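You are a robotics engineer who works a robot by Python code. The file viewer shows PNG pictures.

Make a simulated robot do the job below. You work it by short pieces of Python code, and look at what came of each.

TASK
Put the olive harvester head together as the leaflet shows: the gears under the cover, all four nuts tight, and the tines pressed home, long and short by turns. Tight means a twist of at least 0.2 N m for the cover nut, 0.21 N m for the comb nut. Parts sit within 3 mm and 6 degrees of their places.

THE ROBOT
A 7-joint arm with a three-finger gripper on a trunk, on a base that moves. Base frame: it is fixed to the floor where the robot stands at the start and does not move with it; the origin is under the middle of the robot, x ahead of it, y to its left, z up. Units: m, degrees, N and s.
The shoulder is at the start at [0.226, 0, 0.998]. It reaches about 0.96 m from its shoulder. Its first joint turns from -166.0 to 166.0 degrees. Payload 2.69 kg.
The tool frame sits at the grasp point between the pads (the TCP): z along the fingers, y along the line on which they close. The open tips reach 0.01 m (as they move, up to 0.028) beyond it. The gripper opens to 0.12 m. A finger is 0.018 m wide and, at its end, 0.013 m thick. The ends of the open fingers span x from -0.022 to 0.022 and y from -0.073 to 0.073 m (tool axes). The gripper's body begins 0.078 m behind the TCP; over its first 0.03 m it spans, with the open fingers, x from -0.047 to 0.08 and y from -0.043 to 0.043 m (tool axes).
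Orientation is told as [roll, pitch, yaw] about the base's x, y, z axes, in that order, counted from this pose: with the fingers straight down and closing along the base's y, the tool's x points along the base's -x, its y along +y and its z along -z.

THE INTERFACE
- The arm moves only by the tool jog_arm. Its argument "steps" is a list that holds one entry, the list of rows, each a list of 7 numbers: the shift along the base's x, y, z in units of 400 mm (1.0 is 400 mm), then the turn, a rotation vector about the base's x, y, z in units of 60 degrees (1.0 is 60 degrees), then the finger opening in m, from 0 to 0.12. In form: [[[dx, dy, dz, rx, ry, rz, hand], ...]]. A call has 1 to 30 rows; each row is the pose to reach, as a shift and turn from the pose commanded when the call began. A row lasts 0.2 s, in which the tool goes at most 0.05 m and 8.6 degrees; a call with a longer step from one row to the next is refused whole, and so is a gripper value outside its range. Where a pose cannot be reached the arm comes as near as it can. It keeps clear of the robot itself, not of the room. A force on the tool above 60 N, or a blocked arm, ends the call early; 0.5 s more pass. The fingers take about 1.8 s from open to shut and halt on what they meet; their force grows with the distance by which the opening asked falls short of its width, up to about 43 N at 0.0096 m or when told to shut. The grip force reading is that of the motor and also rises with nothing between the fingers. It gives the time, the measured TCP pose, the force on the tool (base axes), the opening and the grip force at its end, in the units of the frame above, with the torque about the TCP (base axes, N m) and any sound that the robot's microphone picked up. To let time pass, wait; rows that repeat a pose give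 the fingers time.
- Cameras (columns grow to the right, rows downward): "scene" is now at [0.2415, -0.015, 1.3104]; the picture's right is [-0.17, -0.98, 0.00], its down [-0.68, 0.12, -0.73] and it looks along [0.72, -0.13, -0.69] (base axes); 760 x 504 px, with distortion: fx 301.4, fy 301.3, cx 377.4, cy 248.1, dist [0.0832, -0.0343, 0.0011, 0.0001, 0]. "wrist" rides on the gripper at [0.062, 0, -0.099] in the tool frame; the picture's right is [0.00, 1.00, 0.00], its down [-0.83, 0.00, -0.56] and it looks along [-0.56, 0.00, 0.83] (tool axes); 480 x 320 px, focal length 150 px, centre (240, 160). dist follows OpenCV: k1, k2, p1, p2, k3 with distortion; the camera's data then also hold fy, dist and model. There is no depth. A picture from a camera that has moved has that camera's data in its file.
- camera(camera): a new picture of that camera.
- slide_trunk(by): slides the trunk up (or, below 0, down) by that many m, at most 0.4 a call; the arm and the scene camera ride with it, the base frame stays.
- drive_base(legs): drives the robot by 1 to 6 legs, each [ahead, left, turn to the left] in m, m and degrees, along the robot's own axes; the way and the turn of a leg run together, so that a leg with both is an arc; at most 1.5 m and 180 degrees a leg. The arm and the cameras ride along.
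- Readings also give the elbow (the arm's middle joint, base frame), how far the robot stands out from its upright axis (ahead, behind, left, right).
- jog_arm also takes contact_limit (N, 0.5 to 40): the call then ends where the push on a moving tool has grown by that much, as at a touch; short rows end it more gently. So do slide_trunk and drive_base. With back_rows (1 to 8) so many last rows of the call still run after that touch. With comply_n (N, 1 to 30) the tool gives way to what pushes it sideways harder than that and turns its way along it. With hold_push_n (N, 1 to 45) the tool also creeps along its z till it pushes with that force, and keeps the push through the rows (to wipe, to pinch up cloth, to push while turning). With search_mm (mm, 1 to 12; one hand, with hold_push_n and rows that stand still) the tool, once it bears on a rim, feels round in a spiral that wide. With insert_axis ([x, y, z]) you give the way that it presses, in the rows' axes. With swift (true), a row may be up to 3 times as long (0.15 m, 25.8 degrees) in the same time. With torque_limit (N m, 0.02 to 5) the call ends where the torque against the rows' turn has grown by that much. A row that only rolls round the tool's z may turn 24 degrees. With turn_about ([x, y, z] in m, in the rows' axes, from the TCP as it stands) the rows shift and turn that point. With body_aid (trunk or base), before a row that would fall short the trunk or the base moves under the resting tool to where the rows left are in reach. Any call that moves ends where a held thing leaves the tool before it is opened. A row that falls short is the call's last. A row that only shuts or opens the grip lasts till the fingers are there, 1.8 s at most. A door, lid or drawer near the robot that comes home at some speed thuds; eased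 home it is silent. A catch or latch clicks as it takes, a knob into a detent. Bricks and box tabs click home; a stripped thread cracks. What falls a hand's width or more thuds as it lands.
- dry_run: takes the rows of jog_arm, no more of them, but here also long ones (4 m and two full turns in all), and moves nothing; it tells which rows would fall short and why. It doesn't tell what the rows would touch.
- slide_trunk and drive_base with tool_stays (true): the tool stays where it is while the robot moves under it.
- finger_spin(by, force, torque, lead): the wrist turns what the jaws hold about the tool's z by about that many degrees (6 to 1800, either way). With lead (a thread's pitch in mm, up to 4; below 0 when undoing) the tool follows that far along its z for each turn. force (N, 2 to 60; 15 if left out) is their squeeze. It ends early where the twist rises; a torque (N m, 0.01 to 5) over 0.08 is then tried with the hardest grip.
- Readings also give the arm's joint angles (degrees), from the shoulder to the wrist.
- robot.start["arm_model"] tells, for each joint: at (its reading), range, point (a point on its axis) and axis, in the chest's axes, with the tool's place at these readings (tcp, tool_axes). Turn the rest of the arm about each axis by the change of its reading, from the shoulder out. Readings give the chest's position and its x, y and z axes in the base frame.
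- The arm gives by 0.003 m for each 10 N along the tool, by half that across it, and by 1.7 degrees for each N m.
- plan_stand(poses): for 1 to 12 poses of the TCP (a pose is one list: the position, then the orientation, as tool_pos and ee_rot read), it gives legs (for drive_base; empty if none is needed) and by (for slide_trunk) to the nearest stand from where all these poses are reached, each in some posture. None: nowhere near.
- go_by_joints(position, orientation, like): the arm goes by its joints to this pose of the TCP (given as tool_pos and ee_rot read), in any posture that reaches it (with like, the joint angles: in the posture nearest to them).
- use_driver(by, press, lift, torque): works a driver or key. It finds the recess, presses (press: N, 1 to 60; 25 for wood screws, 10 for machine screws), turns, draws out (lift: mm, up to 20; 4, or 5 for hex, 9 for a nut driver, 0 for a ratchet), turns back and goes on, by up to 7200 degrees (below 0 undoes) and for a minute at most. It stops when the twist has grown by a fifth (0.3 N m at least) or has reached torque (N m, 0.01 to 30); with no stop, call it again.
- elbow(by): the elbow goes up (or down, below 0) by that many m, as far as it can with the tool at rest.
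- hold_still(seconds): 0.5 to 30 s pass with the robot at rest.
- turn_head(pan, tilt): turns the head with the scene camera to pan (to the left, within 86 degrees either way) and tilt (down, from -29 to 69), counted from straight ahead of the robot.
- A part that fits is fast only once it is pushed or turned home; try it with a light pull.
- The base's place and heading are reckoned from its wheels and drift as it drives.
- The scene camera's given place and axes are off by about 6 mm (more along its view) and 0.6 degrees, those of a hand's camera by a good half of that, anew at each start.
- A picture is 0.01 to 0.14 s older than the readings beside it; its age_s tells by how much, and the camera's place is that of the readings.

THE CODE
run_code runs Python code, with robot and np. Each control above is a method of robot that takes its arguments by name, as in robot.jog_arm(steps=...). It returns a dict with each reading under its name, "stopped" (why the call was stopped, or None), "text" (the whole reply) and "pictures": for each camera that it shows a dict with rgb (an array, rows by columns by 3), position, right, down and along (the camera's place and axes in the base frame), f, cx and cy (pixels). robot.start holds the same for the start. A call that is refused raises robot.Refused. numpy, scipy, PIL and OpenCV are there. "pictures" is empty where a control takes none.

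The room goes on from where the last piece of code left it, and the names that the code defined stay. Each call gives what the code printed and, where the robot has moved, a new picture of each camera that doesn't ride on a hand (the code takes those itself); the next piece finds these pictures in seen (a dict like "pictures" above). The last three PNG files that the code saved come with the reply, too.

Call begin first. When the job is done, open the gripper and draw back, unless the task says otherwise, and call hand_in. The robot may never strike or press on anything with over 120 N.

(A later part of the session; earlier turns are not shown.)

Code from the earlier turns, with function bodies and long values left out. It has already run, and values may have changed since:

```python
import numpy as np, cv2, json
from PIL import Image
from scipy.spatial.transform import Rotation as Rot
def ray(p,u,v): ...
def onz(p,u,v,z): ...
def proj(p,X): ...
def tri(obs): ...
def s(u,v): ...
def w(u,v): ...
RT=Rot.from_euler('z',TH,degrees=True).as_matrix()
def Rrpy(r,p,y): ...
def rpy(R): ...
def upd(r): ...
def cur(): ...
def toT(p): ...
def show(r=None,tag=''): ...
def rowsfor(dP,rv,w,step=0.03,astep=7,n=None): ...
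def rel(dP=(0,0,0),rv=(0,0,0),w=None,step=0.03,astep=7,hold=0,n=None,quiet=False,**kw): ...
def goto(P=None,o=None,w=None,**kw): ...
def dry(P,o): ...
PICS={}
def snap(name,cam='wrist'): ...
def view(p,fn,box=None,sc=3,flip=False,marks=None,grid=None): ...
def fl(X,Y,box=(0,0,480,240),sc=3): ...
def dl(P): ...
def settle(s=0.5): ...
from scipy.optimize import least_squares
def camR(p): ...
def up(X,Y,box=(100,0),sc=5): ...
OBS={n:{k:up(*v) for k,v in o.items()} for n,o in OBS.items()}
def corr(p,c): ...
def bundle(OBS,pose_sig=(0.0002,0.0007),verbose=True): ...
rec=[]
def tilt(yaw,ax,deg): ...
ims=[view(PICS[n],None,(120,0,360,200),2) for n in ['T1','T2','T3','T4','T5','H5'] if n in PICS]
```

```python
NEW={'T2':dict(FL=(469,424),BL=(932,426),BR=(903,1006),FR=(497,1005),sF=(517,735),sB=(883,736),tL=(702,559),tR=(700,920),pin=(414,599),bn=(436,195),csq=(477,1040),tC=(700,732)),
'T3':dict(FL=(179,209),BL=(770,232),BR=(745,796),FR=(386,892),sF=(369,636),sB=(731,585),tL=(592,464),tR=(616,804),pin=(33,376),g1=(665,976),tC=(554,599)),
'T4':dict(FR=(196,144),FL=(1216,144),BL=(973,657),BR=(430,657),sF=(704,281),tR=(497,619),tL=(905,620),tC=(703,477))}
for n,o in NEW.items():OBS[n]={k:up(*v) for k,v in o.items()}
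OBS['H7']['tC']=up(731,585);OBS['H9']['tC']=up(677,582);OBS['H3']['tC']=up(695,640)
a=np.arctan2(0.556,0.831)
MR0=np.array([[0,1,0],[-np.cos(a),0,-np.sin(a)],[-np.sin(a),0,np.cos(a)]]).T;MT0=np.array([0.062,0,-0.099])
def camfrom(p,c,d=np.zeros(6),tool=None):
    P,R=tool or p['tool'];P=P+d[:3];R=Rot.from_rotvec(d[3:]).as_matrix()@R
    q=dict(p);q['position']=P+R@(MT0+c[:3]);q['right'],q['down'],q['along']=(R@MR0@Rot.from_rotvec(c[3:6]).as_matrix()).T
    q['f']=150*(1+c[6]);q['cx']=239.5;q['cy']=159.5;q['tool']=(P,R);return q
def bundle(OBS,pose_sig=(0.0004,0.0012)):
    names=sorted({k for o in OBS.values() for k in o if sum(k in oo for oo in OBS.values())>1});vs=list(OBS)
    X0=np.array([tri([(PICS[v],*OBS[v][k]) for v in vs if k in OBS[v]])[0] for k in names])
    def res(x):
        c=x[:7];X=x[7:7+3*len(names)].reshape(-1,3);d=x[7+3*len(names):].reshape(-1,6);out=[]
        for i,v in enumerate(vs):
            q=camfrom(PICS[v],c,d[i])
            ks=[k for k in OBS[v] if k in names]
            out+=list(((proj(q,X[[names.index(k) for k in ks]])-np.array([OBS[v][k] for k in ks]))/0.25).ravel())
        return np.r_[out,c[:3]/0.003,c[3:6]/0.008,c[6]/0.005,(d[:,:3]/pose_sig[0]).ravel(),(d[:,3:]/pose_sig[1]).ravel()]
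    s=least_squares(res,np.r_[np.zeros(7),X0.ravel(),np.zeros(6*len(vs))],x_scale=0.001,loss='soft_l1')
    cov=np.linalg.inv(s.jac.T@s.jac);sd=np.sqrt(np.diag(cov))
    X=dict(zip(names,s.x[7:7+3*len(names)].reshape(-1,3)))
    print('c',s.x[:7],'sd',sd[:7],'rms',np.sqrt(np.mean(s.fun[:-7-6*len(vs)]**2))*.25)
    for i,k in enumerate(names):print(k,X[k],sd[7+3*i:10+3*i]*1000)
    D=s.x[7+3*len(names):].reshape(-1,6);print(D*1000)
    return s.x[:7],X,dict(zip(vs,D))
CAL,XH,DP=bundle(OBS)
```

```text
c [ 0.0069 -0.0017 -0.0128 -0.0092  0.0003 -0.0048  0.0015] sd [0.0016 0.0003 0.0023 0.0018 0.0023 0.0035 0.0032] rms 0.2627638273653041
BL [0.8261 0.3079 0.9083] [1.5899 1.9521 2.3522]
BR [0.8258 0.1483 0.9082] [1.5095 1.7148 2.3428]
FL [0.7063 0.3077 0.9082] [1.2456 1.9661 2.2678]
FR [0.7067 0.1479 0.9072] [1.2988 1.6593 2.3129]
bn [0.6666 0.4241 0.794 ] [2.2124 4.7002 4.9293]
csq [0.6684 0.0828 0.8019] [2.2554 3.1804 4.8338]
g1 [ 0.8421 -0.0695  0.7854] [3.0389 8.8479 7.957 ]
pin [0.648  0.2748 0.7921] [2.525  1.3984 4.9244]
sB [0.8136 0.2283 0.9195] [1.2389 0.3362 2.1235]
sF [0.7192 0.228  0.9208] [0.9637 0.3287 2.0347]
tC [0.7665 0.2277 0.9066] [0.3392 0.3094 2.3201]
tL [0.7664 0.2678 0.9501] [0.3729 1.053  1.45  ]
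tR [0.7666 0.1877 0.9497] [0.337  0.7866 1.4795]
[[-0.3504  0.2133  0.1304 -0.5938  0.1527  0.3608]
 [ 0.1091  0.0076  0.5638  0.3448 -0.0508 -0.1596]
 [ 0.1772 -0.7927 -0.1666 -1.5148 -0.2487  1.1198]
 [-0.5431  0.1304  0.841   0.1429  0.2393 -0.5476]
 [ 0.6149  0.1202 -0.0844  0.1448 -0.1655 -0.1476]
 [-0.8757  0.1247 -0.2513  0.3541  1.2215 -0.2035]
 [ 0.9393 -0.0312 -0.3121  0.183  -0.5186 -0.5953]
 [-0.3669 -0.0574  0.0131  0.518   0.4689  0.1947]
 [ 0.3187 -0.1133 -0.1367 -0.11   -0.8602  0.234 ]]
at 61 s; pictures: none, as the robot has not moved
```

```python
from scipy.ndimage import map_coordinates, gaussian_filter
def edge_meas(p,A,B,n=25,rng=1.8,t0=0.08,t1=0.92,sign=0,ch=None):
    im=p['rgb'].astype(float)
    ts=np.linspace(t0,t1,n);X=A[None]+(B-A)[None]*ts[:,None];uv=proj(p,X)
    d=uv[-1]-uv[0];d/=np.linalg.norm(d);nn=np.array([-d[1],d[0]])
    s=np.arange(-rng-1,rng+1.01,0.125);out=[]
    for q in uv:
        if not(4<q[0]<475 and 4<q[1]<315):continue
        pr=0
        for o in (-1,0,1):
            pts=q[None]+s[:,None]*nn+o*d
            pr=pr+np.stack([map_coordinates(im[...,c],[pts[:,1],pts[:,0]],order=1) for c in range(3)],1)/3
        g=np.linalg.norm(pr[8:]-pr[:-8],axis=1);sm=(s[8:]+s[:-8])/2
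        g=gaussian_filter(g,2);k=np.argmax(g)
        if g[k]<18 or k<3 or k>len(g)-4:continue
        out.append(q+nn*sm[k])
    return np.array(out)
FM=np.zeros((320,480),np.uint8)
for poly in ([(178,136),(150,134),(95,170),(95,320),(200,320),(152,192),(181,156)],[(312,121),(338,122),(400,160),(400,320),(300,320),(320,200),(298,168),(305,150)],[(0,215),(480,215),(480,320),(0,320)]):
    cv2.fillPoly(FM,[np.array(poly,np.int32)],1)
def rect(h,La,Lb):
    c,s_=np.cos(h[3]),np.sin(h[3]);Rz=np.array([[c,-s_,0],[s_,c,0],[0,0,1]])
    return np.array([[-La,-Lb,0],[-La,Lb,0],[La,Lb,0],[La,-Lb,0]])@Rz.T+h[:3]
def linedist(q,A,B,pts):
    a,b=proj(q,np.array([A*0.8+B*0.2,A*0.2+B*0.8]));d=(b-a)/np.linalg.norm(b-a)
    return (pts-a)@np.array([-d[1],d[0]])
VS=['H1','H2','H3','H5','H6','H7','H8','H9','T1','T2','T3','T4','T5']+[f'R{i}' for i in range(8)]
h=np.array([0.7663,0.228,0.908,0.0]);L=np.array([0.0598,0.0799,0.055,0.0751]);D={v:DP.get(v,np.zeros(6)) for v in VS};c=CAL.copy()
names=['sF','sB','tL','tR','tC','pin','bn','csq','g1'];XP=np.array([XH[k] for k in names])
for it in range(3):
    E={}
    for v in VS:
        q=camfrom(PICS[v],c,D[v]);E[v]=[]
        for j,(La,Lb) in enumerate([L[:2],L[2:]]):
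            Cn=rect(h,La,Lb)
            for k in range(4):
                e=edge_meas(q,Cn[k],Cn[(k+1)%4],rng=1.5,n=16)
                if len(e):e=e[FM[e[:,1].astype(int),e[:,0].astype(int)]==0]
                if len(e)>2:E[v].append((j,k,e))
    def res(x):
        c=x[:7];h=x[7:11];L=x[11:15];X=x[15:42].reshape(-1,3);d=x[42:].reshape(-1,6);out=[]
        Cs=[rect(h,*L[:2]),rect(h,*L[2:])]
        for i,v in enumerate(VS):
            q=camfrom(PICS[v],c,d[i])
            for j,k,e in E[v]:out.append(linedist(q,Cs[j][k],Cs[j][(k+1)%4],e)/0.4)
            if v in OBS:
                ks=[k for k in OBS[v] if k in names]
                out.append(((proj(q,X[[names.index(k) for k in ks]])-np.array([OBS[v][k] for k in ks]))/0.25).ravel())
        return np.r_[np.concatenate(out),(MR0.T@c[:3])/[0.003,0.003,0.012],c[3:6]/0.008,c[6]/0.004,(d[:,:3]/0.0005).ravel(),(d[:,3:]/0.001).ravel()]
    s_=least_squares(res,np.r_[c,h,L,XP.ravel(),np.array([D[v] for v in VS]).ravel()],x_scale=0.001,loss='soft_l1',max_nfev=8)
    x=s_.x;c=x[:7];h=x[7:11];L=x[11:15];XP=x[15:42].reshape(-1,3);D=dict(zip(VS,x[42:].reshape(-1,6)))
    print(c,h,L,np.median(np.abs(s_.fun)))
sd=np.sqrt(np.diag(np.linalg.inv(s_.jac.T@s_.jac)));print(sd[:15]*1000)
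for k,X in zip(names,XP):print(k,X)
for v in VS:print(v,D[v]*1000)
```

```text
[ 0.0061 -0.0018 -0.0114 -0.0102  0.0013 -0.008   0.0029] [0.7662 0.2278 0.9095 0.0052] [0.0585 0.0785 0.0547 0.0743] 0.45432519310141767
[ 0.0058 -0.0018 -0.0112 -0.01    0.0019 -0.0088  0.0026] [0.7662 0.2277 0.9098 0.0061] [0.0584 0.0783 0.0545 0.0741] 0.41538106541108305
[ 0.0058 -0.0018 -0.0111 -0.0099  0.0019 -0.0089  0.0025] [0.7662 0.2277 0.9099 0.0063] [0.0583 0.0783 0.0545 0.0741] 0.3767521103409302
[0.6089 0.2998 1.1124 0.8778 1.8984 2.72   1.8259 0.1829 0.1646 0.9573 3.2302 0.4663 0.6228 0.4351 0.5892]
sF [0.72   0.2276 0.9224]
sB [0.8123 0.2283 0.9211]
tL [0.766  0.2668 0.9512]
tR [0.7666 0.1883 0.9506]
tC [0.7664 0.2275 0.9085]
pin [0.6501 0.273  0.7963]
bn [0.6678 0.4187 0.799 ]
csq [0.671  0.0851 0.806 ]
g1 [ 0.8405 -0.0609  0.7927]
H1 [-0.7146  0.1025 -0.7735  0.4045  2.4643  0.1007]
H2 [-0.2774  0.153  -0.0098 -0.5822  0.2539  0.7223]
H3 [ 0.1828  0.0617  0.509   0.2475 -0.0121 -0.0813]
H5 [-0.3718  0.0399 -0.4342 -0.1661  0.1541  0.0777]
H6 [ 1.007  -0.1851 -0.7068  0.0298 -0.3519  0.8813]
H7 [ 0.2419 -1.0397 -0.3165 -0.5877 -0.261   2.1994]
H8 [-1.0227  0.0771  0.408  -0.0777  0.3958  0.0625]
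H9 [ 0.5653 -0.0036 -0.2329 -0.2165 -0.0847  0.2793]
T1 [-0.4056 -0.165  -0.131  -0.0747  0.399   0.5806]
T2 [ 0.7494 -0.1182 -0.1021 -0.0012 -0.3247 -0.3553]
T3 [-0.4314 -0.0868 -0.4287  0.4603  0.3503  0.5973]
T4 [ 0.3033 -0.1737  0.2054 -0.2658 -1.0955  0.7118]
T5 [ 0.0745  0.0169  0.2116  0.0748 -0.1677  0.0011]
R0 [-0.3561  0.4071  1.6694 -0.1437  0.208  -0.8599]
R1 [ 0.069   0.3378  0.399  -0.0969 -0.0165 -0.9992]
R2 [ 0.0881 -0.5692  0.2167  0.0203 -0.0793 -0.2953]
R3 [ 0.0219 -0.5727  0.4338 -0.6067  0.2627 -1.1559]
R4 [-0.0004  0.2662  0.0937  0.1368  0.1517 -0.6886]
R5 [-0.968   0.2423 -0.2579  0.2502  0.3852 -2.4214]
R6 [ 0.304  -0.0045 -0.2094  0.0202 -0.1814 -0.1126]
R7 [ 0.5796  0.7532  0.1593  0.4425 -0.162   0.1599]
at 61 s; pictures: none, as the robot has not moved
```

```python
CAL=c.copy();HC=h[:3].copy();HYAW=h[3];LH=L.copy()
_snap=snap
def snap(name,cam='wrist'):
    p=_snap(name,cam)
    if cam=='wrist':p=camfrom(p,CAL);PICS[name]=p
    return p
for v in list(PICS):
    if 'dist' not in PICS[v]:PICS[v]=camfrom(PICS[v],CAL,D.get(v,np.zeros(6)))
def ortho(p,ctr,half=0.03,N=600,ticks=0.01,fn=None,circ=(),polys=(),gain=None):
    # plane z=ctr[2]; picture up = +a, left = +b
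    t=(np.arange(N)+.5)/N*2*half-half
    A,B=np.meshgrid(ctr[0]-t,ctr[1]-t,indexing='ij')
    X=np.stack([A,B,np.full_like(A,ctr[2])],-1).reshape(-1,3)
    uv=proj(p,X).reshape(N,N,2).astype(np.float32)
    a=cv2.remap(p['rgb'],uv[...,0],uv[...,1],cv2.INTER_CUBIC)
    if gain:a=np.clip(255*(a/255.)**gain,0,255).astype(np.uint8)
    px=lambda q:(int(round(((ctr[1]-q[1]+half)/(2*half)*N-.5)*16)),int(round(((ctr[0]-q[0]+half)/(2*half)*N-.5)*16)))
    if ticks:
        for k in np.arange(-np.floor(half/ticks),np.floor(half/ticks)+1):
            u=int((k*ticks+half)/(2*half)*N)
            for (p0,p1) in [((u,0),(u,8)),((0,u),(8,u)),((u,N-8),(u,N)),((N-8,u),(N,u))]:cv2.line(a,p0,p1,(255,255,0) if k else (255,0,0),1)
    for q,r_ in circ:cv2.circle(a,px(q),int(r_/(2*half)*N*16),(255,0,255),1,cv2.LINE_AA,4)
    for pl in polys:cv2.polylines(a,[np.array([px(q) for q in pl],np.int32)],True,(255,0,255),1,cv2.LINE_AA,4)
    if fn:Image.fromarray(a).save(fn)
    return a
def save(ims,fn='w.png',cols=None):
    cols=cols or len(ims);ims=list(ims)
    while len(ims)%cols:ims.append(ims[0]*0)
    Image.fromarray(np.vstack([np.hstack(ims[i:i+cols]) for i in range(0,len(ims),cols)])).save(fn)
print(dry([0.635,0.273,0.87],[0,0,0]))
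goto([0.635,0.273,1.0],[0,0,0],w=0.06)
goto([0.635,0.273,0.87],[0,0,0]);r=settle();print(r['joint angles'],r['elbow'])
p=snap('P1');view(p,'w0.png',(120,0,360,220),5,grid=20)
ortho(p,[0.650,0.273,0.796],fn='w1.png')
```

```text
would fall short: row 5 (row 5: joint 4 at its end (1 is at the shoulder); short by 0.022 m and 0.0 degrees; the last pose is in reach with the trunk moved by -0.05 m; with body_aid the robot looks for a place from which the rows are in reach)
 t 63.2 P [0.6351 0.272  1.0017] rpy [0.  0.  0.2] F [ 1.5 -0.8  0.8] M [ 0.01 -0.01 -0.01] w 0.0597 g 0.1 stop: None
 t 64.6 P [0.6355 0.2757 0.8952] rpy [-0.3  0.4 -0.2] F [-0.3  0.1 -0.5] M [0. 0. 0.] w 0.0597 g 0.1 stop: None
[44.7, 109.2, -64.3, 146.4, -58.0, 87.4, -74.3] [0.6182, -0.3415, 1.1291]
at 65 s; pictures: scene, w0.png, w1.png
```

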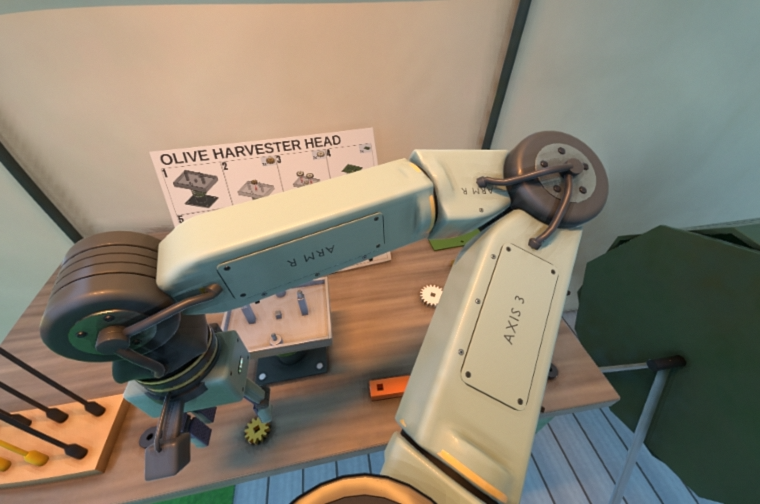

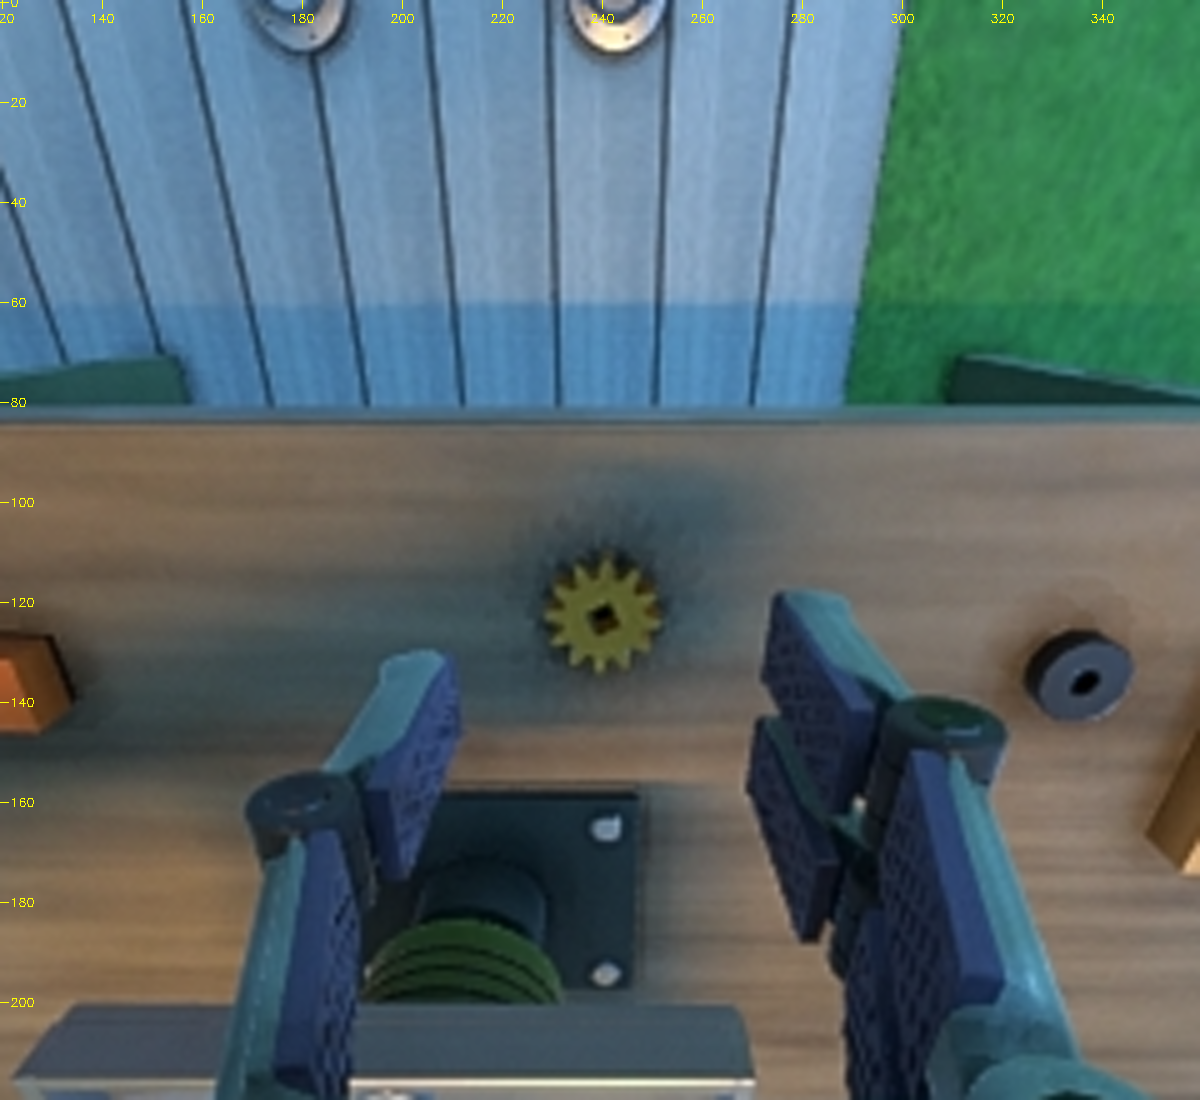

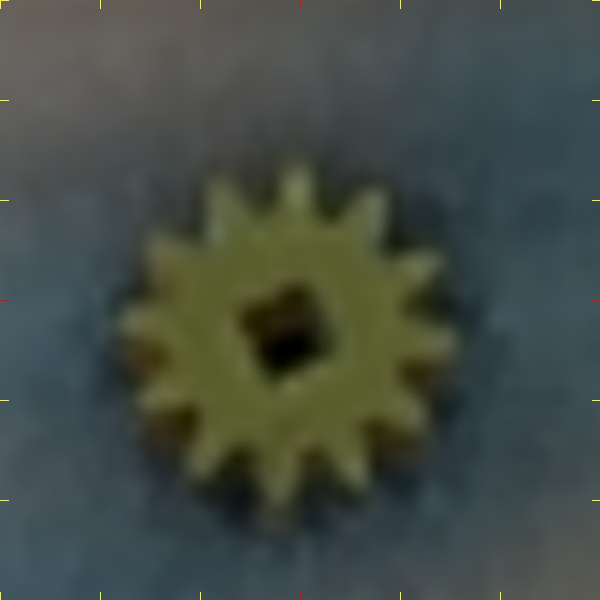

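```python
def trunk(by,stay=True):
    r=upd(robot.slide_trunk(by=by,tool_stays=stay));show();print(r['joint angles'],RT.T@np.array(r['elbow']),r['trunk travel left (down, up)'],r['chest position']);return r
def go(P=None,o=None,w=None,**kw):
    P0,Rc=cur();d=dry(P0 if P is None else P,rpy(Rc) if o is None else (o if len(np.shape(o))==1 else rpy(o)))
    if 'every row' not in d:raise RuntimeError(d)
    return goto(P,o,w,**kw)
def intool(p,u,v,ax,val):
    P,R=p['tool'];o,d=ray(p,u,v);o=R.T@(o-P);d=R.T@d;return o+d*(val-o[ax])/d[ax]
p=PICS['P1']
print(intool(p,208.9,130.7,0,0.009),intool(p,211.7,145.5,0,-0.009),intool(p,274.7,118.5,0,0.022),intool(p,269,157,0,-0.022))
p=PICS['T2']
print(intool(p,*up(366,695),0,0.009),intool(p,*up(388,773),0,-0.009),intool(p,*up(1075,632),0,0.022),intool(p,*up(1011,837),0,-0.022))
trunk(-0.13)
go([0.645,0.345,0.85],[0,0,0],w=0.04)
```

```text
[ 0.009  -0.0311  0.0244] [-0.009  -0.0307  0.0277] [0.022  0.0299 0.023 ] [-0.022   0.0305  0.0266]
[ 0.009  -0.0595  0.0072] [-0.009  -0.0608  0.0104] [0.022  0.059  0.0061] [-0.022   0.0603  0.0092]
 t 67.6 P [0.6355 0.2753 0.8966] rpy [-0.2  0.4 -0.2] F [-0.4  0.4  0.1] M [-0.02 -0.02  0.02] w 0.0597 g 0.1 stop: None
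[44.7, 114.8, -46.9, 132.3, -41.9, 100.3, -77.6] [ 0.6876 -0.0714  1.0436] [-0.445, 0.168] [0.3675, -0.0089, 0.8699]
 t 68.8 P [0.6424 0.3466 0.8495] rpy [ 0.  -0.2 -0.4] F [-0.  -0.7  0.7] M [ 0.   -0.03  0.01] w 0.0396 g 0.1 stop: None
at 69 s; pictures: scene
```

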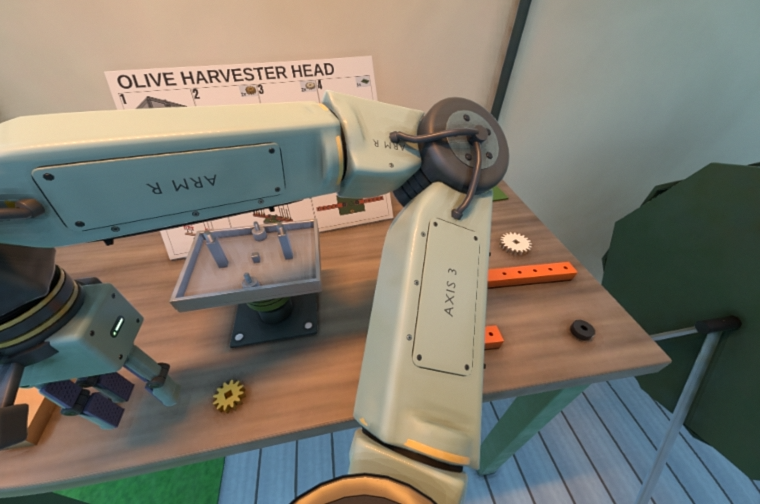

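```python
def touch(dz,lim=3,step=0.002,**kw):
    return rel([0,0,-dz],step=step,contact_limit=lim,**kw)
go([0.645,0.345,0.828],[0,0,0])
r=touch(0.03,3);r=settle();show()
rel([0,0,0.008]);rel(w=0.02,hold=2)
r=touch(0.02,3,step=0.001);r=settle();show()
print(r['text'])
rel([0,0,0.03],w=0.06)
```

```text
t 69.4 P [0.6465 0.3432 0.8279] rpy [ 0.2 -0.2  0.2] F [-1.   0.2 -0.3] M [ 0.   -0.06 -0.01] w 0.0396 g 0.0 stop: None
 t 72.2 P [0.6474 0.3439 0.8082] rpy [ 0.2 -0.2  0.2] F [ 0.7 -0.4  0.1] M [-0.    0.01  0.03] w 0.0396 g 0.0 stop: stopped in row 12: the force on the tool changed by as much as was asked; the commanded pose now lies on the row's line, as far along as the tool got
 t 72.8 P [0.6448 0.3444 0.8088] rpy [ 0.2 -0.2  0.2] F [-0.2  0.1 -0.4] M [ 0.   -0.03  0.02] w 0.0396 g 0.0 stop: None
 t 73.9 P [0.647  0.3436 0.8172] rpy [ 0.2 -0.2  0.2] F [ 0.1 -0.1  0.1] M [ 0.01  0.   -0.02] w 0.0396 g 0.1 stop: None
 t 75.1 P [0.6471 0.3435 0.8175] rpy [ 0.2 -0.2  0.2] F [-0.1 -0.4 -0.5] M [0.01 0.04 0.01] w 0.0195 g 0.0 stop: None
 t 78.0 P [0.6475 0.3427 0.807 ] rpy [ 0.2 -0.2  0.2] F [ 0.5 -0.2  0.1] M [-0.01 -0.   -0.01] w 0.0195 g 0.0 stop: stopped in row 12: the force on the tool changed by as much as was asked; the commanded pose now lies on the row's line, as far along as the tool got
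 t 78.5 P [0.6475 0.3426 0.807 ] rpy [ 0.2 -0.2  0.2] F [ 0.3 -0.5  0.5] M [-0.01  0.02 -0.01] w 0.0195 g 0.0 stop: None
t: 78.5
tool_pos: [0.7296, 0.0662, 0.807]
ee_rot: [0.2, -0.2, -22.5]
contact_force: [0.1, -0.6, 0.5]
mean force: [0.06, 0.25, -0.03]
moment: [0.0, 0.02, -0.01]
width: 0.0195
grasp_force: 0.0
joint angles: [29.4, 109.8, -63.8, 135.1, -58.0, 93.1, -68.9]
elbow: [0.6916, -0.2915, 1.0061]
trunk travel left (down, up): [-0.446, 0.167]
robot x, y, heading: [0.2545, 0.0397, -22.8]
stands out: [0.608, 0.306, 0.306, 0.306]
chest position: [0.3678, -0.0098, 0.8689]
chest axes: [[0.9231, -0.3847, 0.0], [0.3847, 0.9231, 0.0], [0.0, 0.0, 1.0]]
head pan, tilt: [-10.0, 43.4]
 t 79.4 P [0.6477 0.3431 0.8364] rpy [ 0.2 -0.2  0.2] F [-0.3  0.2  0.3] M [-0.02  0.02  0.01] w 0.0595 g 0.2 stop: None
at 79 s; pictures: scene
```

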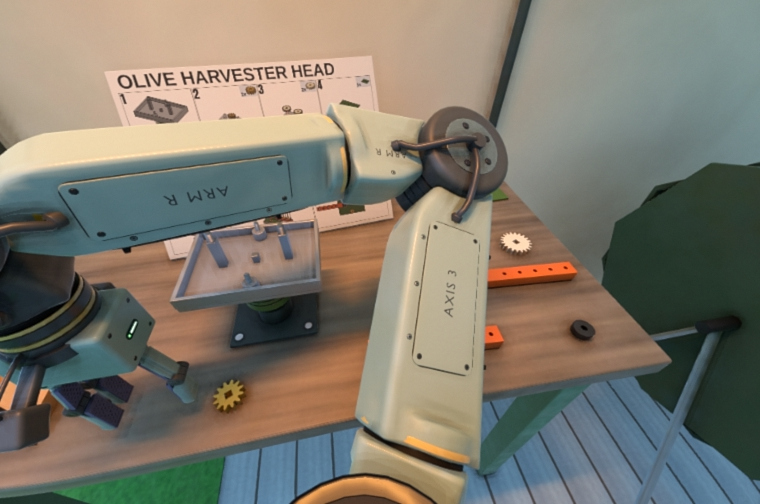

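```python
go([0.647,0.272,0.84],[0,0,0]);settle();show();snap('P2')
go([0.63,0.272,0.86],[0,0,0],quiet=True)
go([0.63,0.272,0.86],[0,0,-90],quiet=True);settle();show();snap('P3')
go([0.63,0.24,0.86],[0,0,-90],quiet=True);settle();show();snap('P4')
save([ortho(PICS[n],[0.647,0.272,0.790],half=0.025,N=500) for n in ['P1','P2','P3','P4']],cols=2)
```

```text
t 80.5 P [0.6449 0.2714 0.8404] rpy [0.1 0.2 0.2] F [-0.  -0.8 -0.3] M [-0.03 -0.02  0.02] w 0.0595 g 0.0 stop: None
 t 81.0 P [0.6449 0.2716 0.8404] rpy [-0.1  0.1  0.3] F [ 0.4 -0.1 -0.4] M [0.01 0.03 0.  ] w 0.0595 g 0.0 stop: None
 t 85.0 P [0.6318 0.2702 0.8594] rpy [ -0.1  -0.2 -90.2] F [ 0.1 -0.8 -0.8] M [0.02 0.01 0.03] w 0.0595 g 0.1 stop: None
 t 86.2 P [0.6295 0.2412 0.8611] rpy [  0.    0.2 -90.2] F [0.6 0.6 0.8] M [-0.01 -0.02 -0.02] w 0.0595 g 0.2 stop: None
at 86 s; pictures: scene, w.png
```

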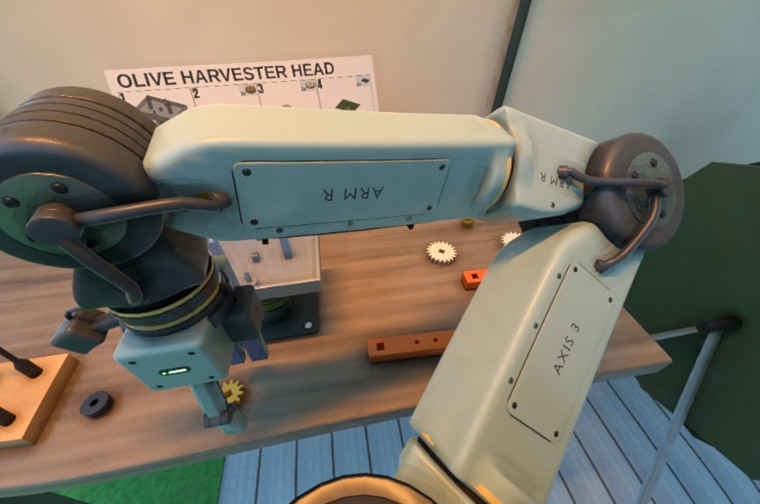

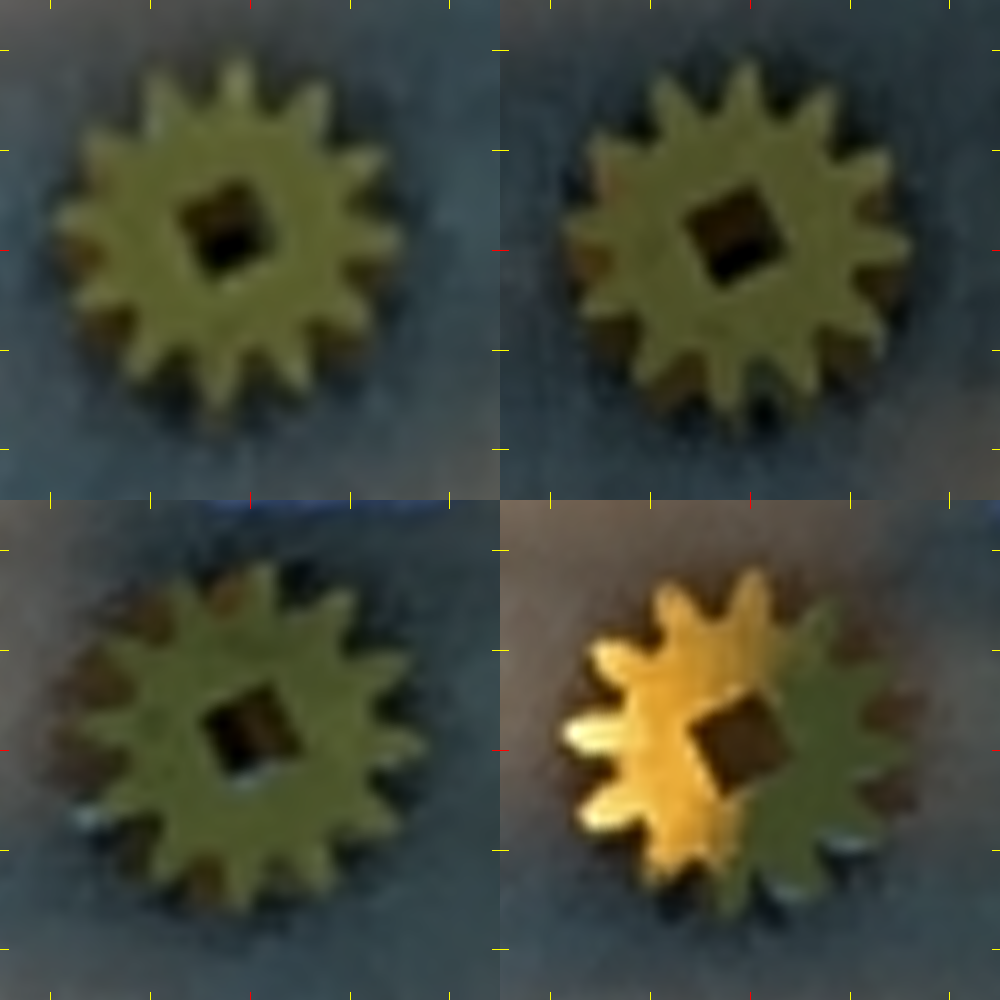

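```python
go([0.63,0.2735,0.86],[0,0,-3.3],w=0.05,quiet=True)
go([0.648,0.2735,0.83],[0,0,-3.3]);settle();show()
p=snap('P5')
P,R=cur()
r=rel([0.648-P[0],0.2735-P[1],0.8105-P[2]],step=0.004,contact_limit=4);settle();show()
p=snap('P6');view(p,'w0.png',(180,80,300,180),8,grid=10,marks=proj(p,[p['tool'][0]*[1,1,0]+[0,0,0.792]]))
```

```text
t 90.0 P [0.6462 0.2724 0.8311] rpy [ 0.2 -0.2 -3.3] F [ 0.6  0.6 -1.1] M [ 0.04 -0.03 -0.03] w 0.0496 g 0.1 stop: None
 t 90.5 P [0.6462 0.2724 0.8314] rpy [ 0.3 -0.3 -3.3] F [ 0.1 -1.5  0.1] M [ 0.    0.   -0.03] w 0.0496 g 0.1 stop: None
 t 92.1 P [0.6495 0.2743 0.8089] rpy [ 0.3 -0.2 -3.3] F [-0.3  0.6  0. ] M [-0.01 -0.02 -0.02] w 0.0496 g 0.1 stop: None
 t 92.6 P [0.6495 0.2744 0.8092] rpy [ 0.3 -0.3 -3.3] F [ 0.4  0.2 -0.1] M [-0.06 -0.02 -0.04] w 0.0496 g 0.0 stop: None
at 93 s; pictures: scene, w0.png
```

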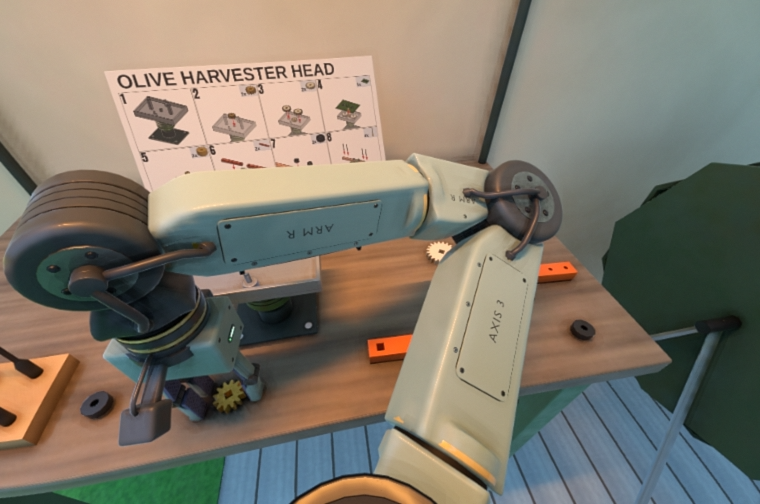

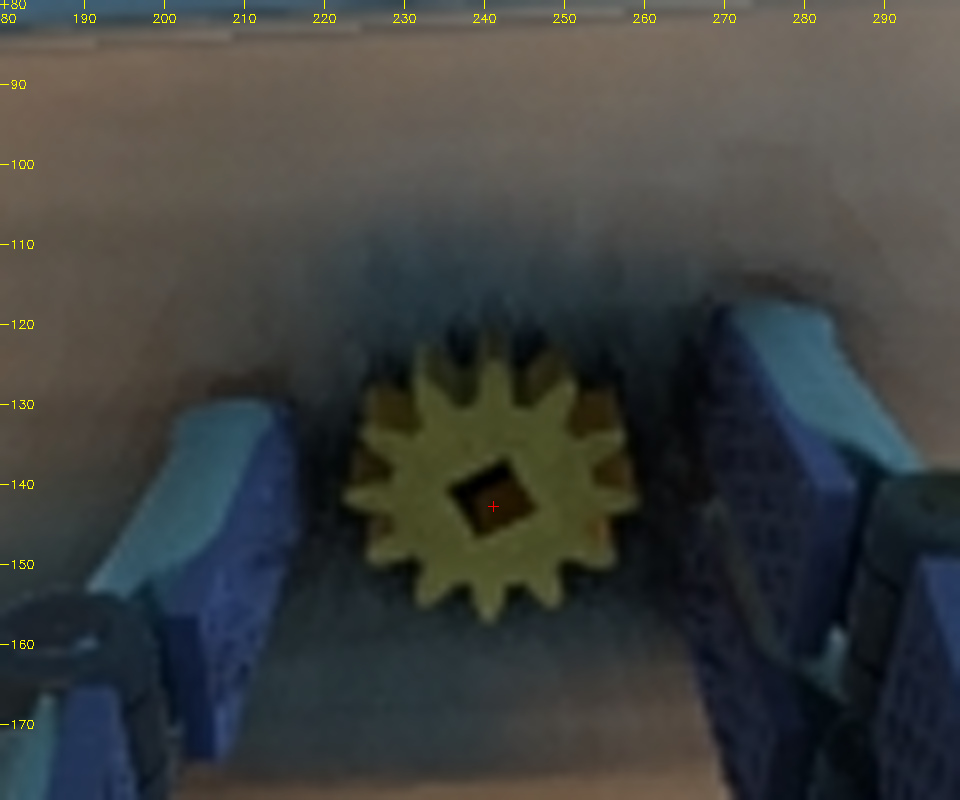

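```python
rel(w=0.026,hold=3)
p=snap('P7');a=view(p,None,(200,100,280,170),8,grid=10,marks=proj(p,[p['tool'][0]*[1,1,0]+[0,0,0.792]]))
rel([0,0,0.012],step=0.004)
p=snap('P8');b=view(p,None,(200,100,280,170),8,grid=10)
save([a,b])
```

```text
t 94.2 P [0.6496 0.2743 0.8092] rpy [ 0.3 -0.2 -3.3] F [-0.5 -0.1  0.3] M [-0.04 -0.02 -0.01] w 0.0326 g 25.3 stop: None
 t 95.3 P [0.6502 0.2746 0.8207] rpy [ 0.3 -0.2 -3.3] F [ 0.2  0.6 -0.7] M [-0.02  0.03 -0.01] w 0.0326 g 25.0 stop: None
at 95 s; pictures: scene, w.png
```

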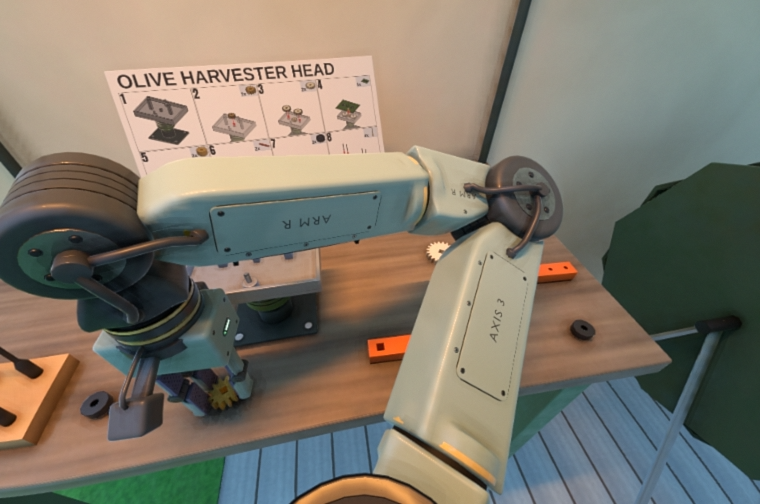

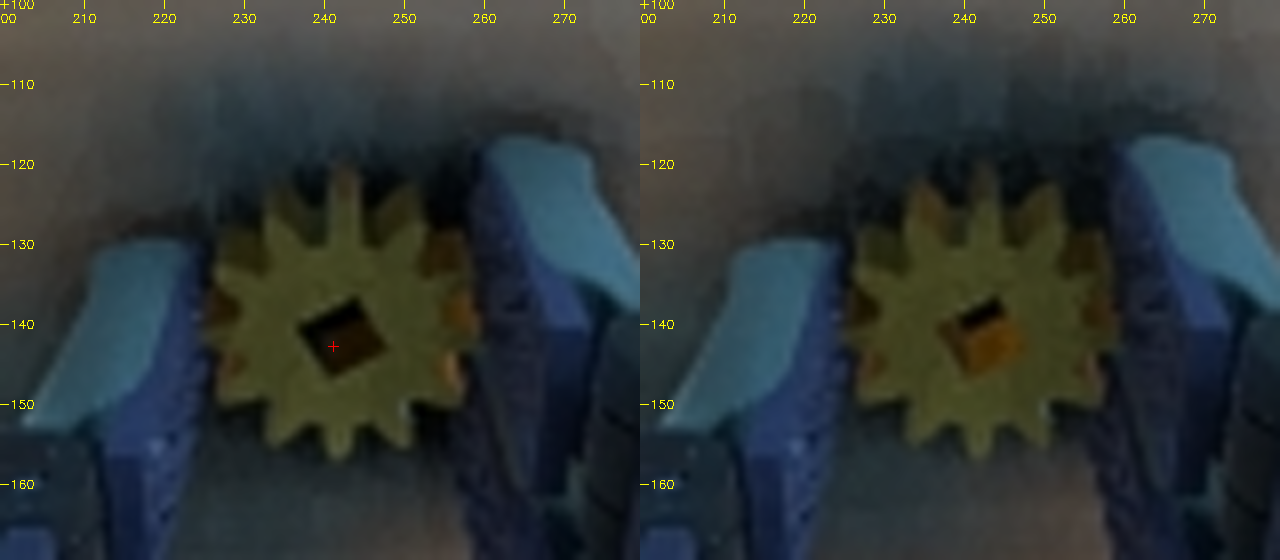

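```python
rel([-0.005,0.075,0.0],quiet=True)
rel(rv=[0,0,-26.7])
touch(0.016,2.5,step=0.001)
rel(w=0.05,hold=2)
rel([0,0,0.035],quiet=True)
P,R=cur();go([P[0],P[1],P[2]],[0,0,-90]);settle()
p=snap('P9');ortho(p,[P[0],P[1],0.792],half=0.025,N=500,fn='w.png');print(P)
```

```text
t 97.6 P [0.6445 0.3492 0.8213] rpy [  0.3  -0.4 -30. ] F [-0.  -0.4 -1.1] M [0. 0. 0.] w 0.0326 g 25.0 stop: None
 t 101.0 P [0.6446 0.3492 0.8104] rpy [  0.4  -0.3 -29.9] F [-0.2  0.1  0.6] M [0.02 0.01 0.02] w 0.0326 g 25.0 stop: stopped in row 15: the force on the tool changed by as much as was asked; the commanded pose now lies on the row's line, as far along as the tool got
 t 102.2 P [0.6446 0.3492 0.8104] rpy [  0.4  -0.3 -29.9] F [-0.6 -0.3  0.6] M [ 0.01  0.01 -0.03] w 0.0497 g 0.1 stop: None
 t 105.3 P [0.6454 0.35   0.8451] rpy [  0.1  -0.1 -90.3] F [-0.9 -0.9  0.2] M [-0.03  0.02  0.03] w 0.0497 g 0.0 stop: None
[0.6435 0.3487 0.8454]
at 106 s; pictures: scene, w.png
```

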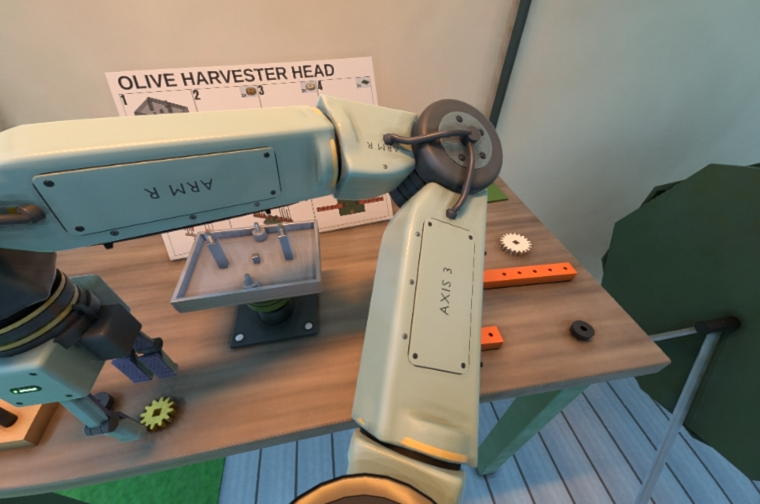

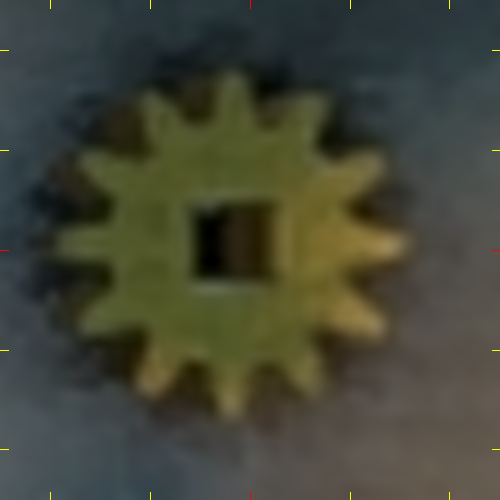

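```python
P,R=cur()
rel([0.6443-P[0],0.3504-P[1],0.825-P[2]],quiet=True);P,R=cur()
r=rel([0,0,0.8105-P[2]],step=0.004,contact_limit=4)
rel(w=0.025,hold=3);zg=cur()[0][2]
rel([0,0,0.012],step=0.004)
def inhand(name,dz,half=0.025,N=600,fn=None,**kw):
    p=snap(name);P,R=p['tool'];ctr=P+R@[0,0,dz]
    return ortho(p,ctr,half=half,N=N,fn=fn,**kw)
DZ=zg-0.792;print(DZ)
inhand('P10',DZ,fn='w.png',half=0.02,N=800,ticks=0.005,gain=0.7);
```

```text
t 107.5 P [0.6446 0.3496 0.8095] rpy [  0.   -0.3 -90.1] F [0.8 0.3 0.3] M [-0.   -0.02  0.04] w 0.0497 g 0.0 stop: None
 t 109.1 P [0.6442 0.3497 0.8095] rpy [  0.   -0.2 -90.1] F [-0.5 -0.2 -0.6] M [-0.01 -0.    0.  ] w 0.0323 g 25.3 stop: None
 t 110.0 P [0.6425 0.3494 0.8221] rpy [  0.   -0.2 -90.1] F [-0.6 -0.7 -1.5] M [-0.    0.01  0.03] w 0.0323 g 25.5 stop: None
0.01749999999999996
at 110 s; pictures: scene, w.png
```

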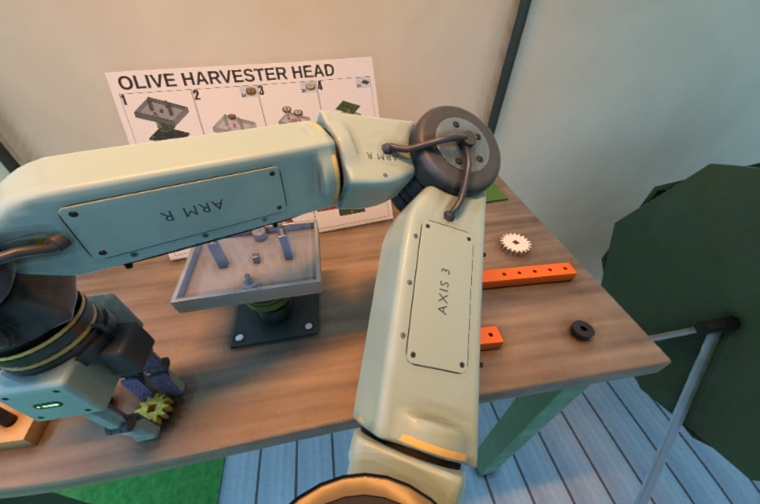

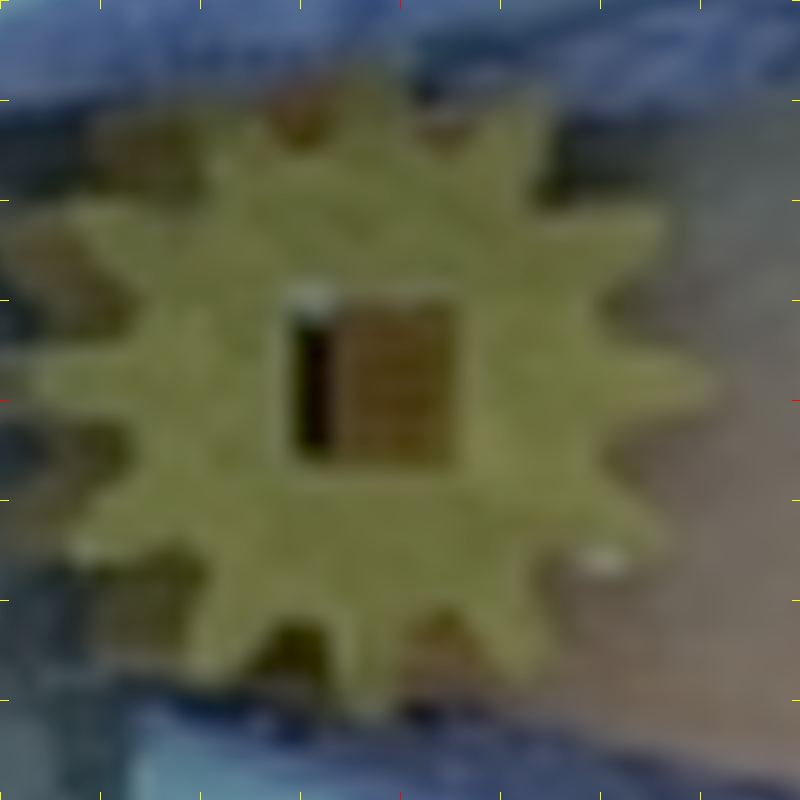

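```python
def fit_housing(p,mask=None,free_z=False,fn=None,h0=None):
    hh=np.r_[HC,HYAW] if h0 is None else h0.copy()
    for it,rng in enumerate([2.0,1.5,1.2]):
        E=[]
        for j,(La,Lb) in enumerate([LH[:2],LH[2:]]):
            Cn=rect(hh,La,Lb)
            for k in range(4):
                e=edge_meas(p,Cn[k],Cn[(k+1)%4],rng=rng,n=40)
                if len(e):
                    ok=e[:,1]<200
                    if mask:
                        for (x0,y0,x1,y1) in mask:ok&=~((e[:,0]>x0)&(e[:,0]<x1)&(e[:,1]>y0)&(e[:,1]<y1))
                    e=e[ok]
                if len(e)>2:E.append((j,k,e))
        def res(x):
            Cs=[rect(x,*LH[:2]),rect(x,*LH[2:])]
            return np.r_[np.concatenate([linedist(p,Cs[j][k],Cs[j][(k+1)%4],e) for j,k,e in E])/0.3,(x[2]-HC[2])/(0.002 if free_z else 0.00001)]
        s=least_squares(res,hh,x_scale=0.001,loss='cauchy');hh=s.x
    if fn:view(p,fn,(100,0,380,210),5,marks=np.vstack([e for j,k,e in E]))
    print('housing',hh,'d mm',(hh[:3]-HC)*1000,'n',[(j,k,len(e)) for j,k,e in E],'med',np.median(abs(s.fun))*.3)
    return hh
OFF=np.array([0.00085,0.0012,0])
go([0.645,0.35,1.0],quiet=True)
trunk(0.13)
go([HC[0]-OFF[0],HC[1]-OFF[1],1.0],[0,0,-89.7],quiet=True)
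go([HC[0]-OFF[0],HC[1]-OFF[1],0.965],[0,0,-89.7]);settle();show()
p=snap('P11');fit_housing(p,mask=[(185,112,300,320)],free_z=True,fn='w.png');
```

```text
t 114.0 P [0.6488 0.3503 0.9988] rpy [ -0.1  -0.2 -90.1] F [-0.6  0.8 -0.4] M [ 0.03 -0.01  0.01] w 0.0323 g 25.6 stop: None
[27.6, 113.4, -57.4, 127.8, -51.3, 98.6, 20.3] [0.7411 0.0084 1.1616] [-0.577, 0.037] [0.3682, -0.0091, 0.9988]
 t 116.6 P [0.7653 0.2236 0.9632] rpy [  0.1   0.1 -89.9] F [-0.7  0.2 -0.3] M [ 0.03 -0.02 -0.02] w 0.0323 g 25.3 stop: None
 t 117.1 P [0.7654 0.2237 0.9633] rpy [  0.1   0.1 -89.9] F [-0.6 -0.  -0.8] M [ 0.01 -0.02  0.03] w 0.0323 g 25.2 stop: None
housing [0.766  0.2275 0.9093 0.0082] d mm [-0.1495 -0.178  -0.5613] n [(0, 0, 16), (0, 1, 40), (0, 2, 16), (1, 0, 16), (1, 1, 40), (1, 2, 15)] med 0.1810875247912302
at 117 s; pictures: scene, w.png
```

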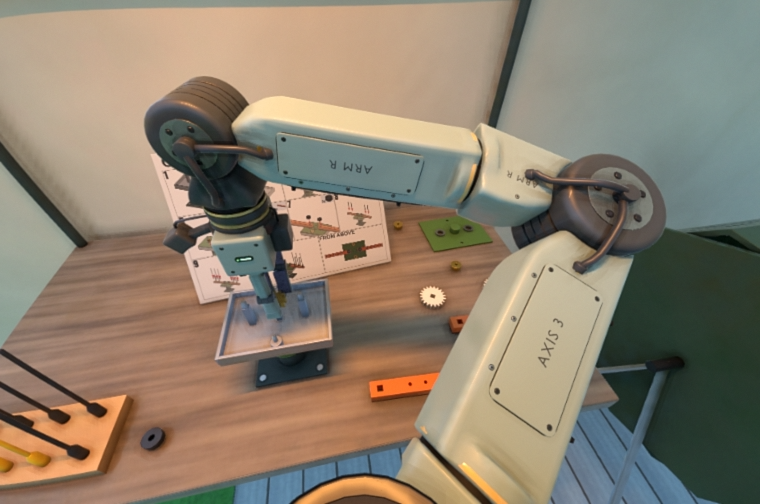

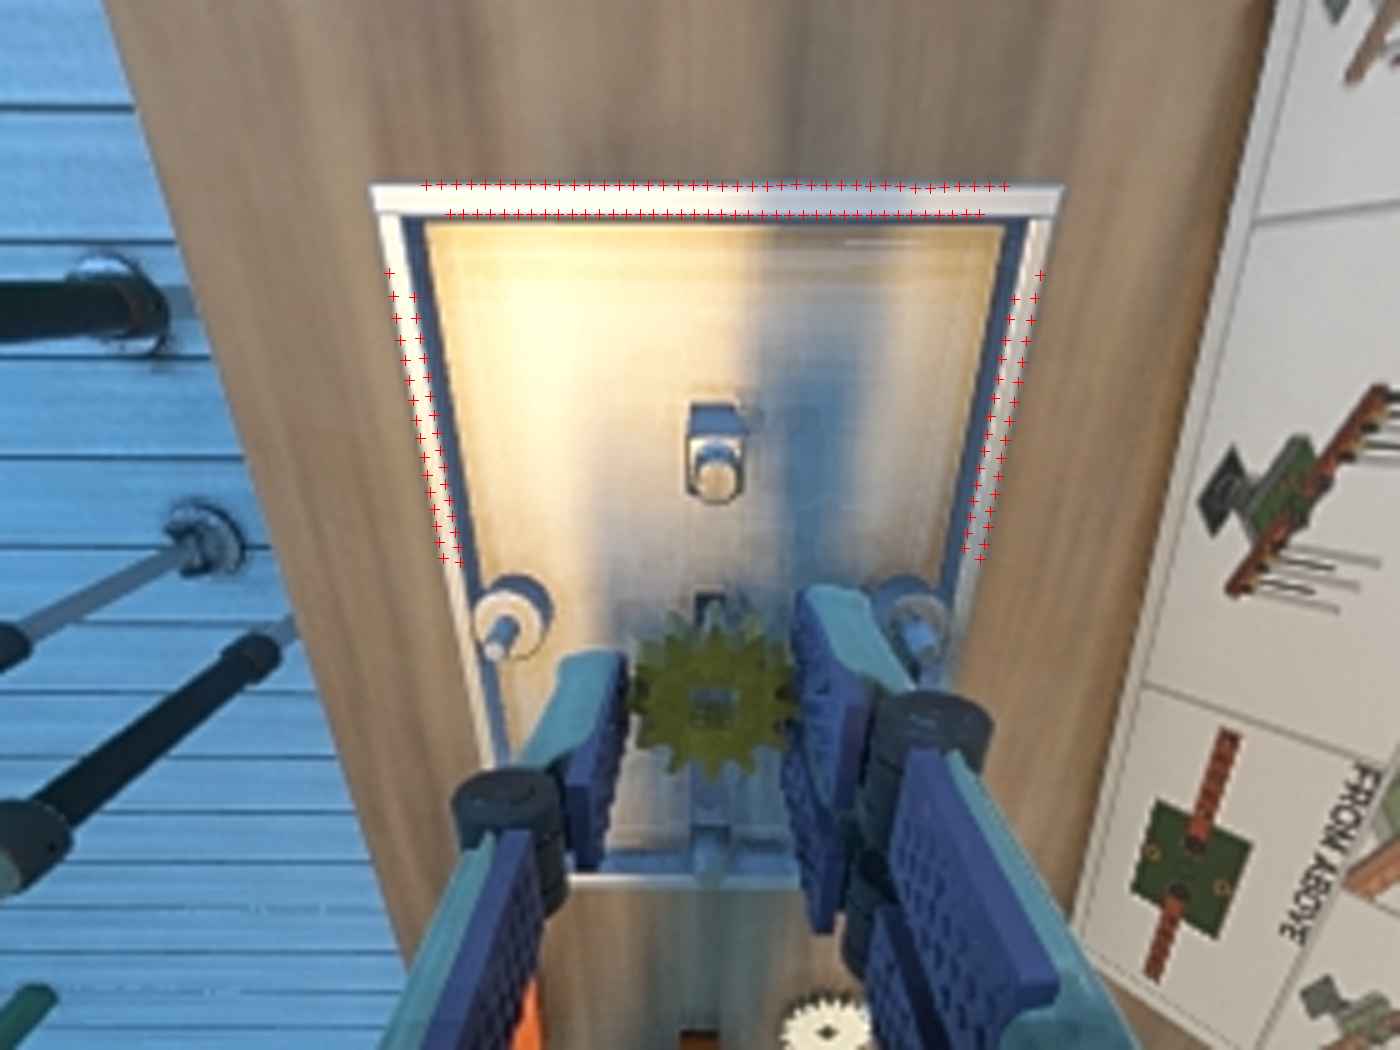

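```python
def fine(T,o=None,tol=0.0004,ztol=0.001,n=5,gain=0.8,verbose=True):
    T=np.array(T,float)
    for i in range(n):
        P,R=cur();e=T-P
        rv=np.zeros(3) if o is None else np.degrees(Rot.from_matrix(Rrpy(*o)@R.T).as_rotvec())
        if verbose:print('  err',np.round(e*1000,1),np.round(rv,1))
        if np.abs(e[:2]).max()<=tol and abs(e[2])<=ztol and np.abs(rv).max()<0.3:break
        if np.abs(rv).max()<0.3:rv=rv*0
        rel(e*(gain if np.linalg.norm(e)<0.004 else 1),rv,hold=1,step=0.01,quiet=True)
    show()
T=np.array([HC[0]-OFF[0],HC[1]-OFF[1],0.943])
fine(T,[0,0,-89.7])
p=snap('P12');fit_housing(p,mask=[(185,112,300,320)],free_z=True);
view(p,'w.png',(200,100,280,170),10,grid=10)
```

```text
err [ -0.    2.8 -20.3] [-0.1  0.1  0.2]
  err [-1.  -1.  -0.5] [-0.1  0.1  0.2]
  err [ 0.7  0.3 -0.3] [-0.1  0.1  0.2]
  err [-0.6  1.4 -0.8] [-0.1  0.1  0.2]
  err [ 0.2 -0.3 -0.2] [-0.1  0.1  0.2]
 t 119.8 P [0.7651 0.2268 0.9432] rpy [  0.1   0.1 -89.9] F [-0.8  0.5 -1.7] M [-0.04 -0.01  0.  ] w 0.0323 g 25.2 stop: None
housing [0.7666 0.2278 0.9091 0.0108] d mm [ 0.4075  0.0669 -0.7636] n [(0, 0, 17), (0, 1, 40), (0, 2, 18), (1, 0, 13), (1, 1, 40), (1, 2, 13)] med 0.1834061370995638
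at 120 s; pictures: scene, w.png
```

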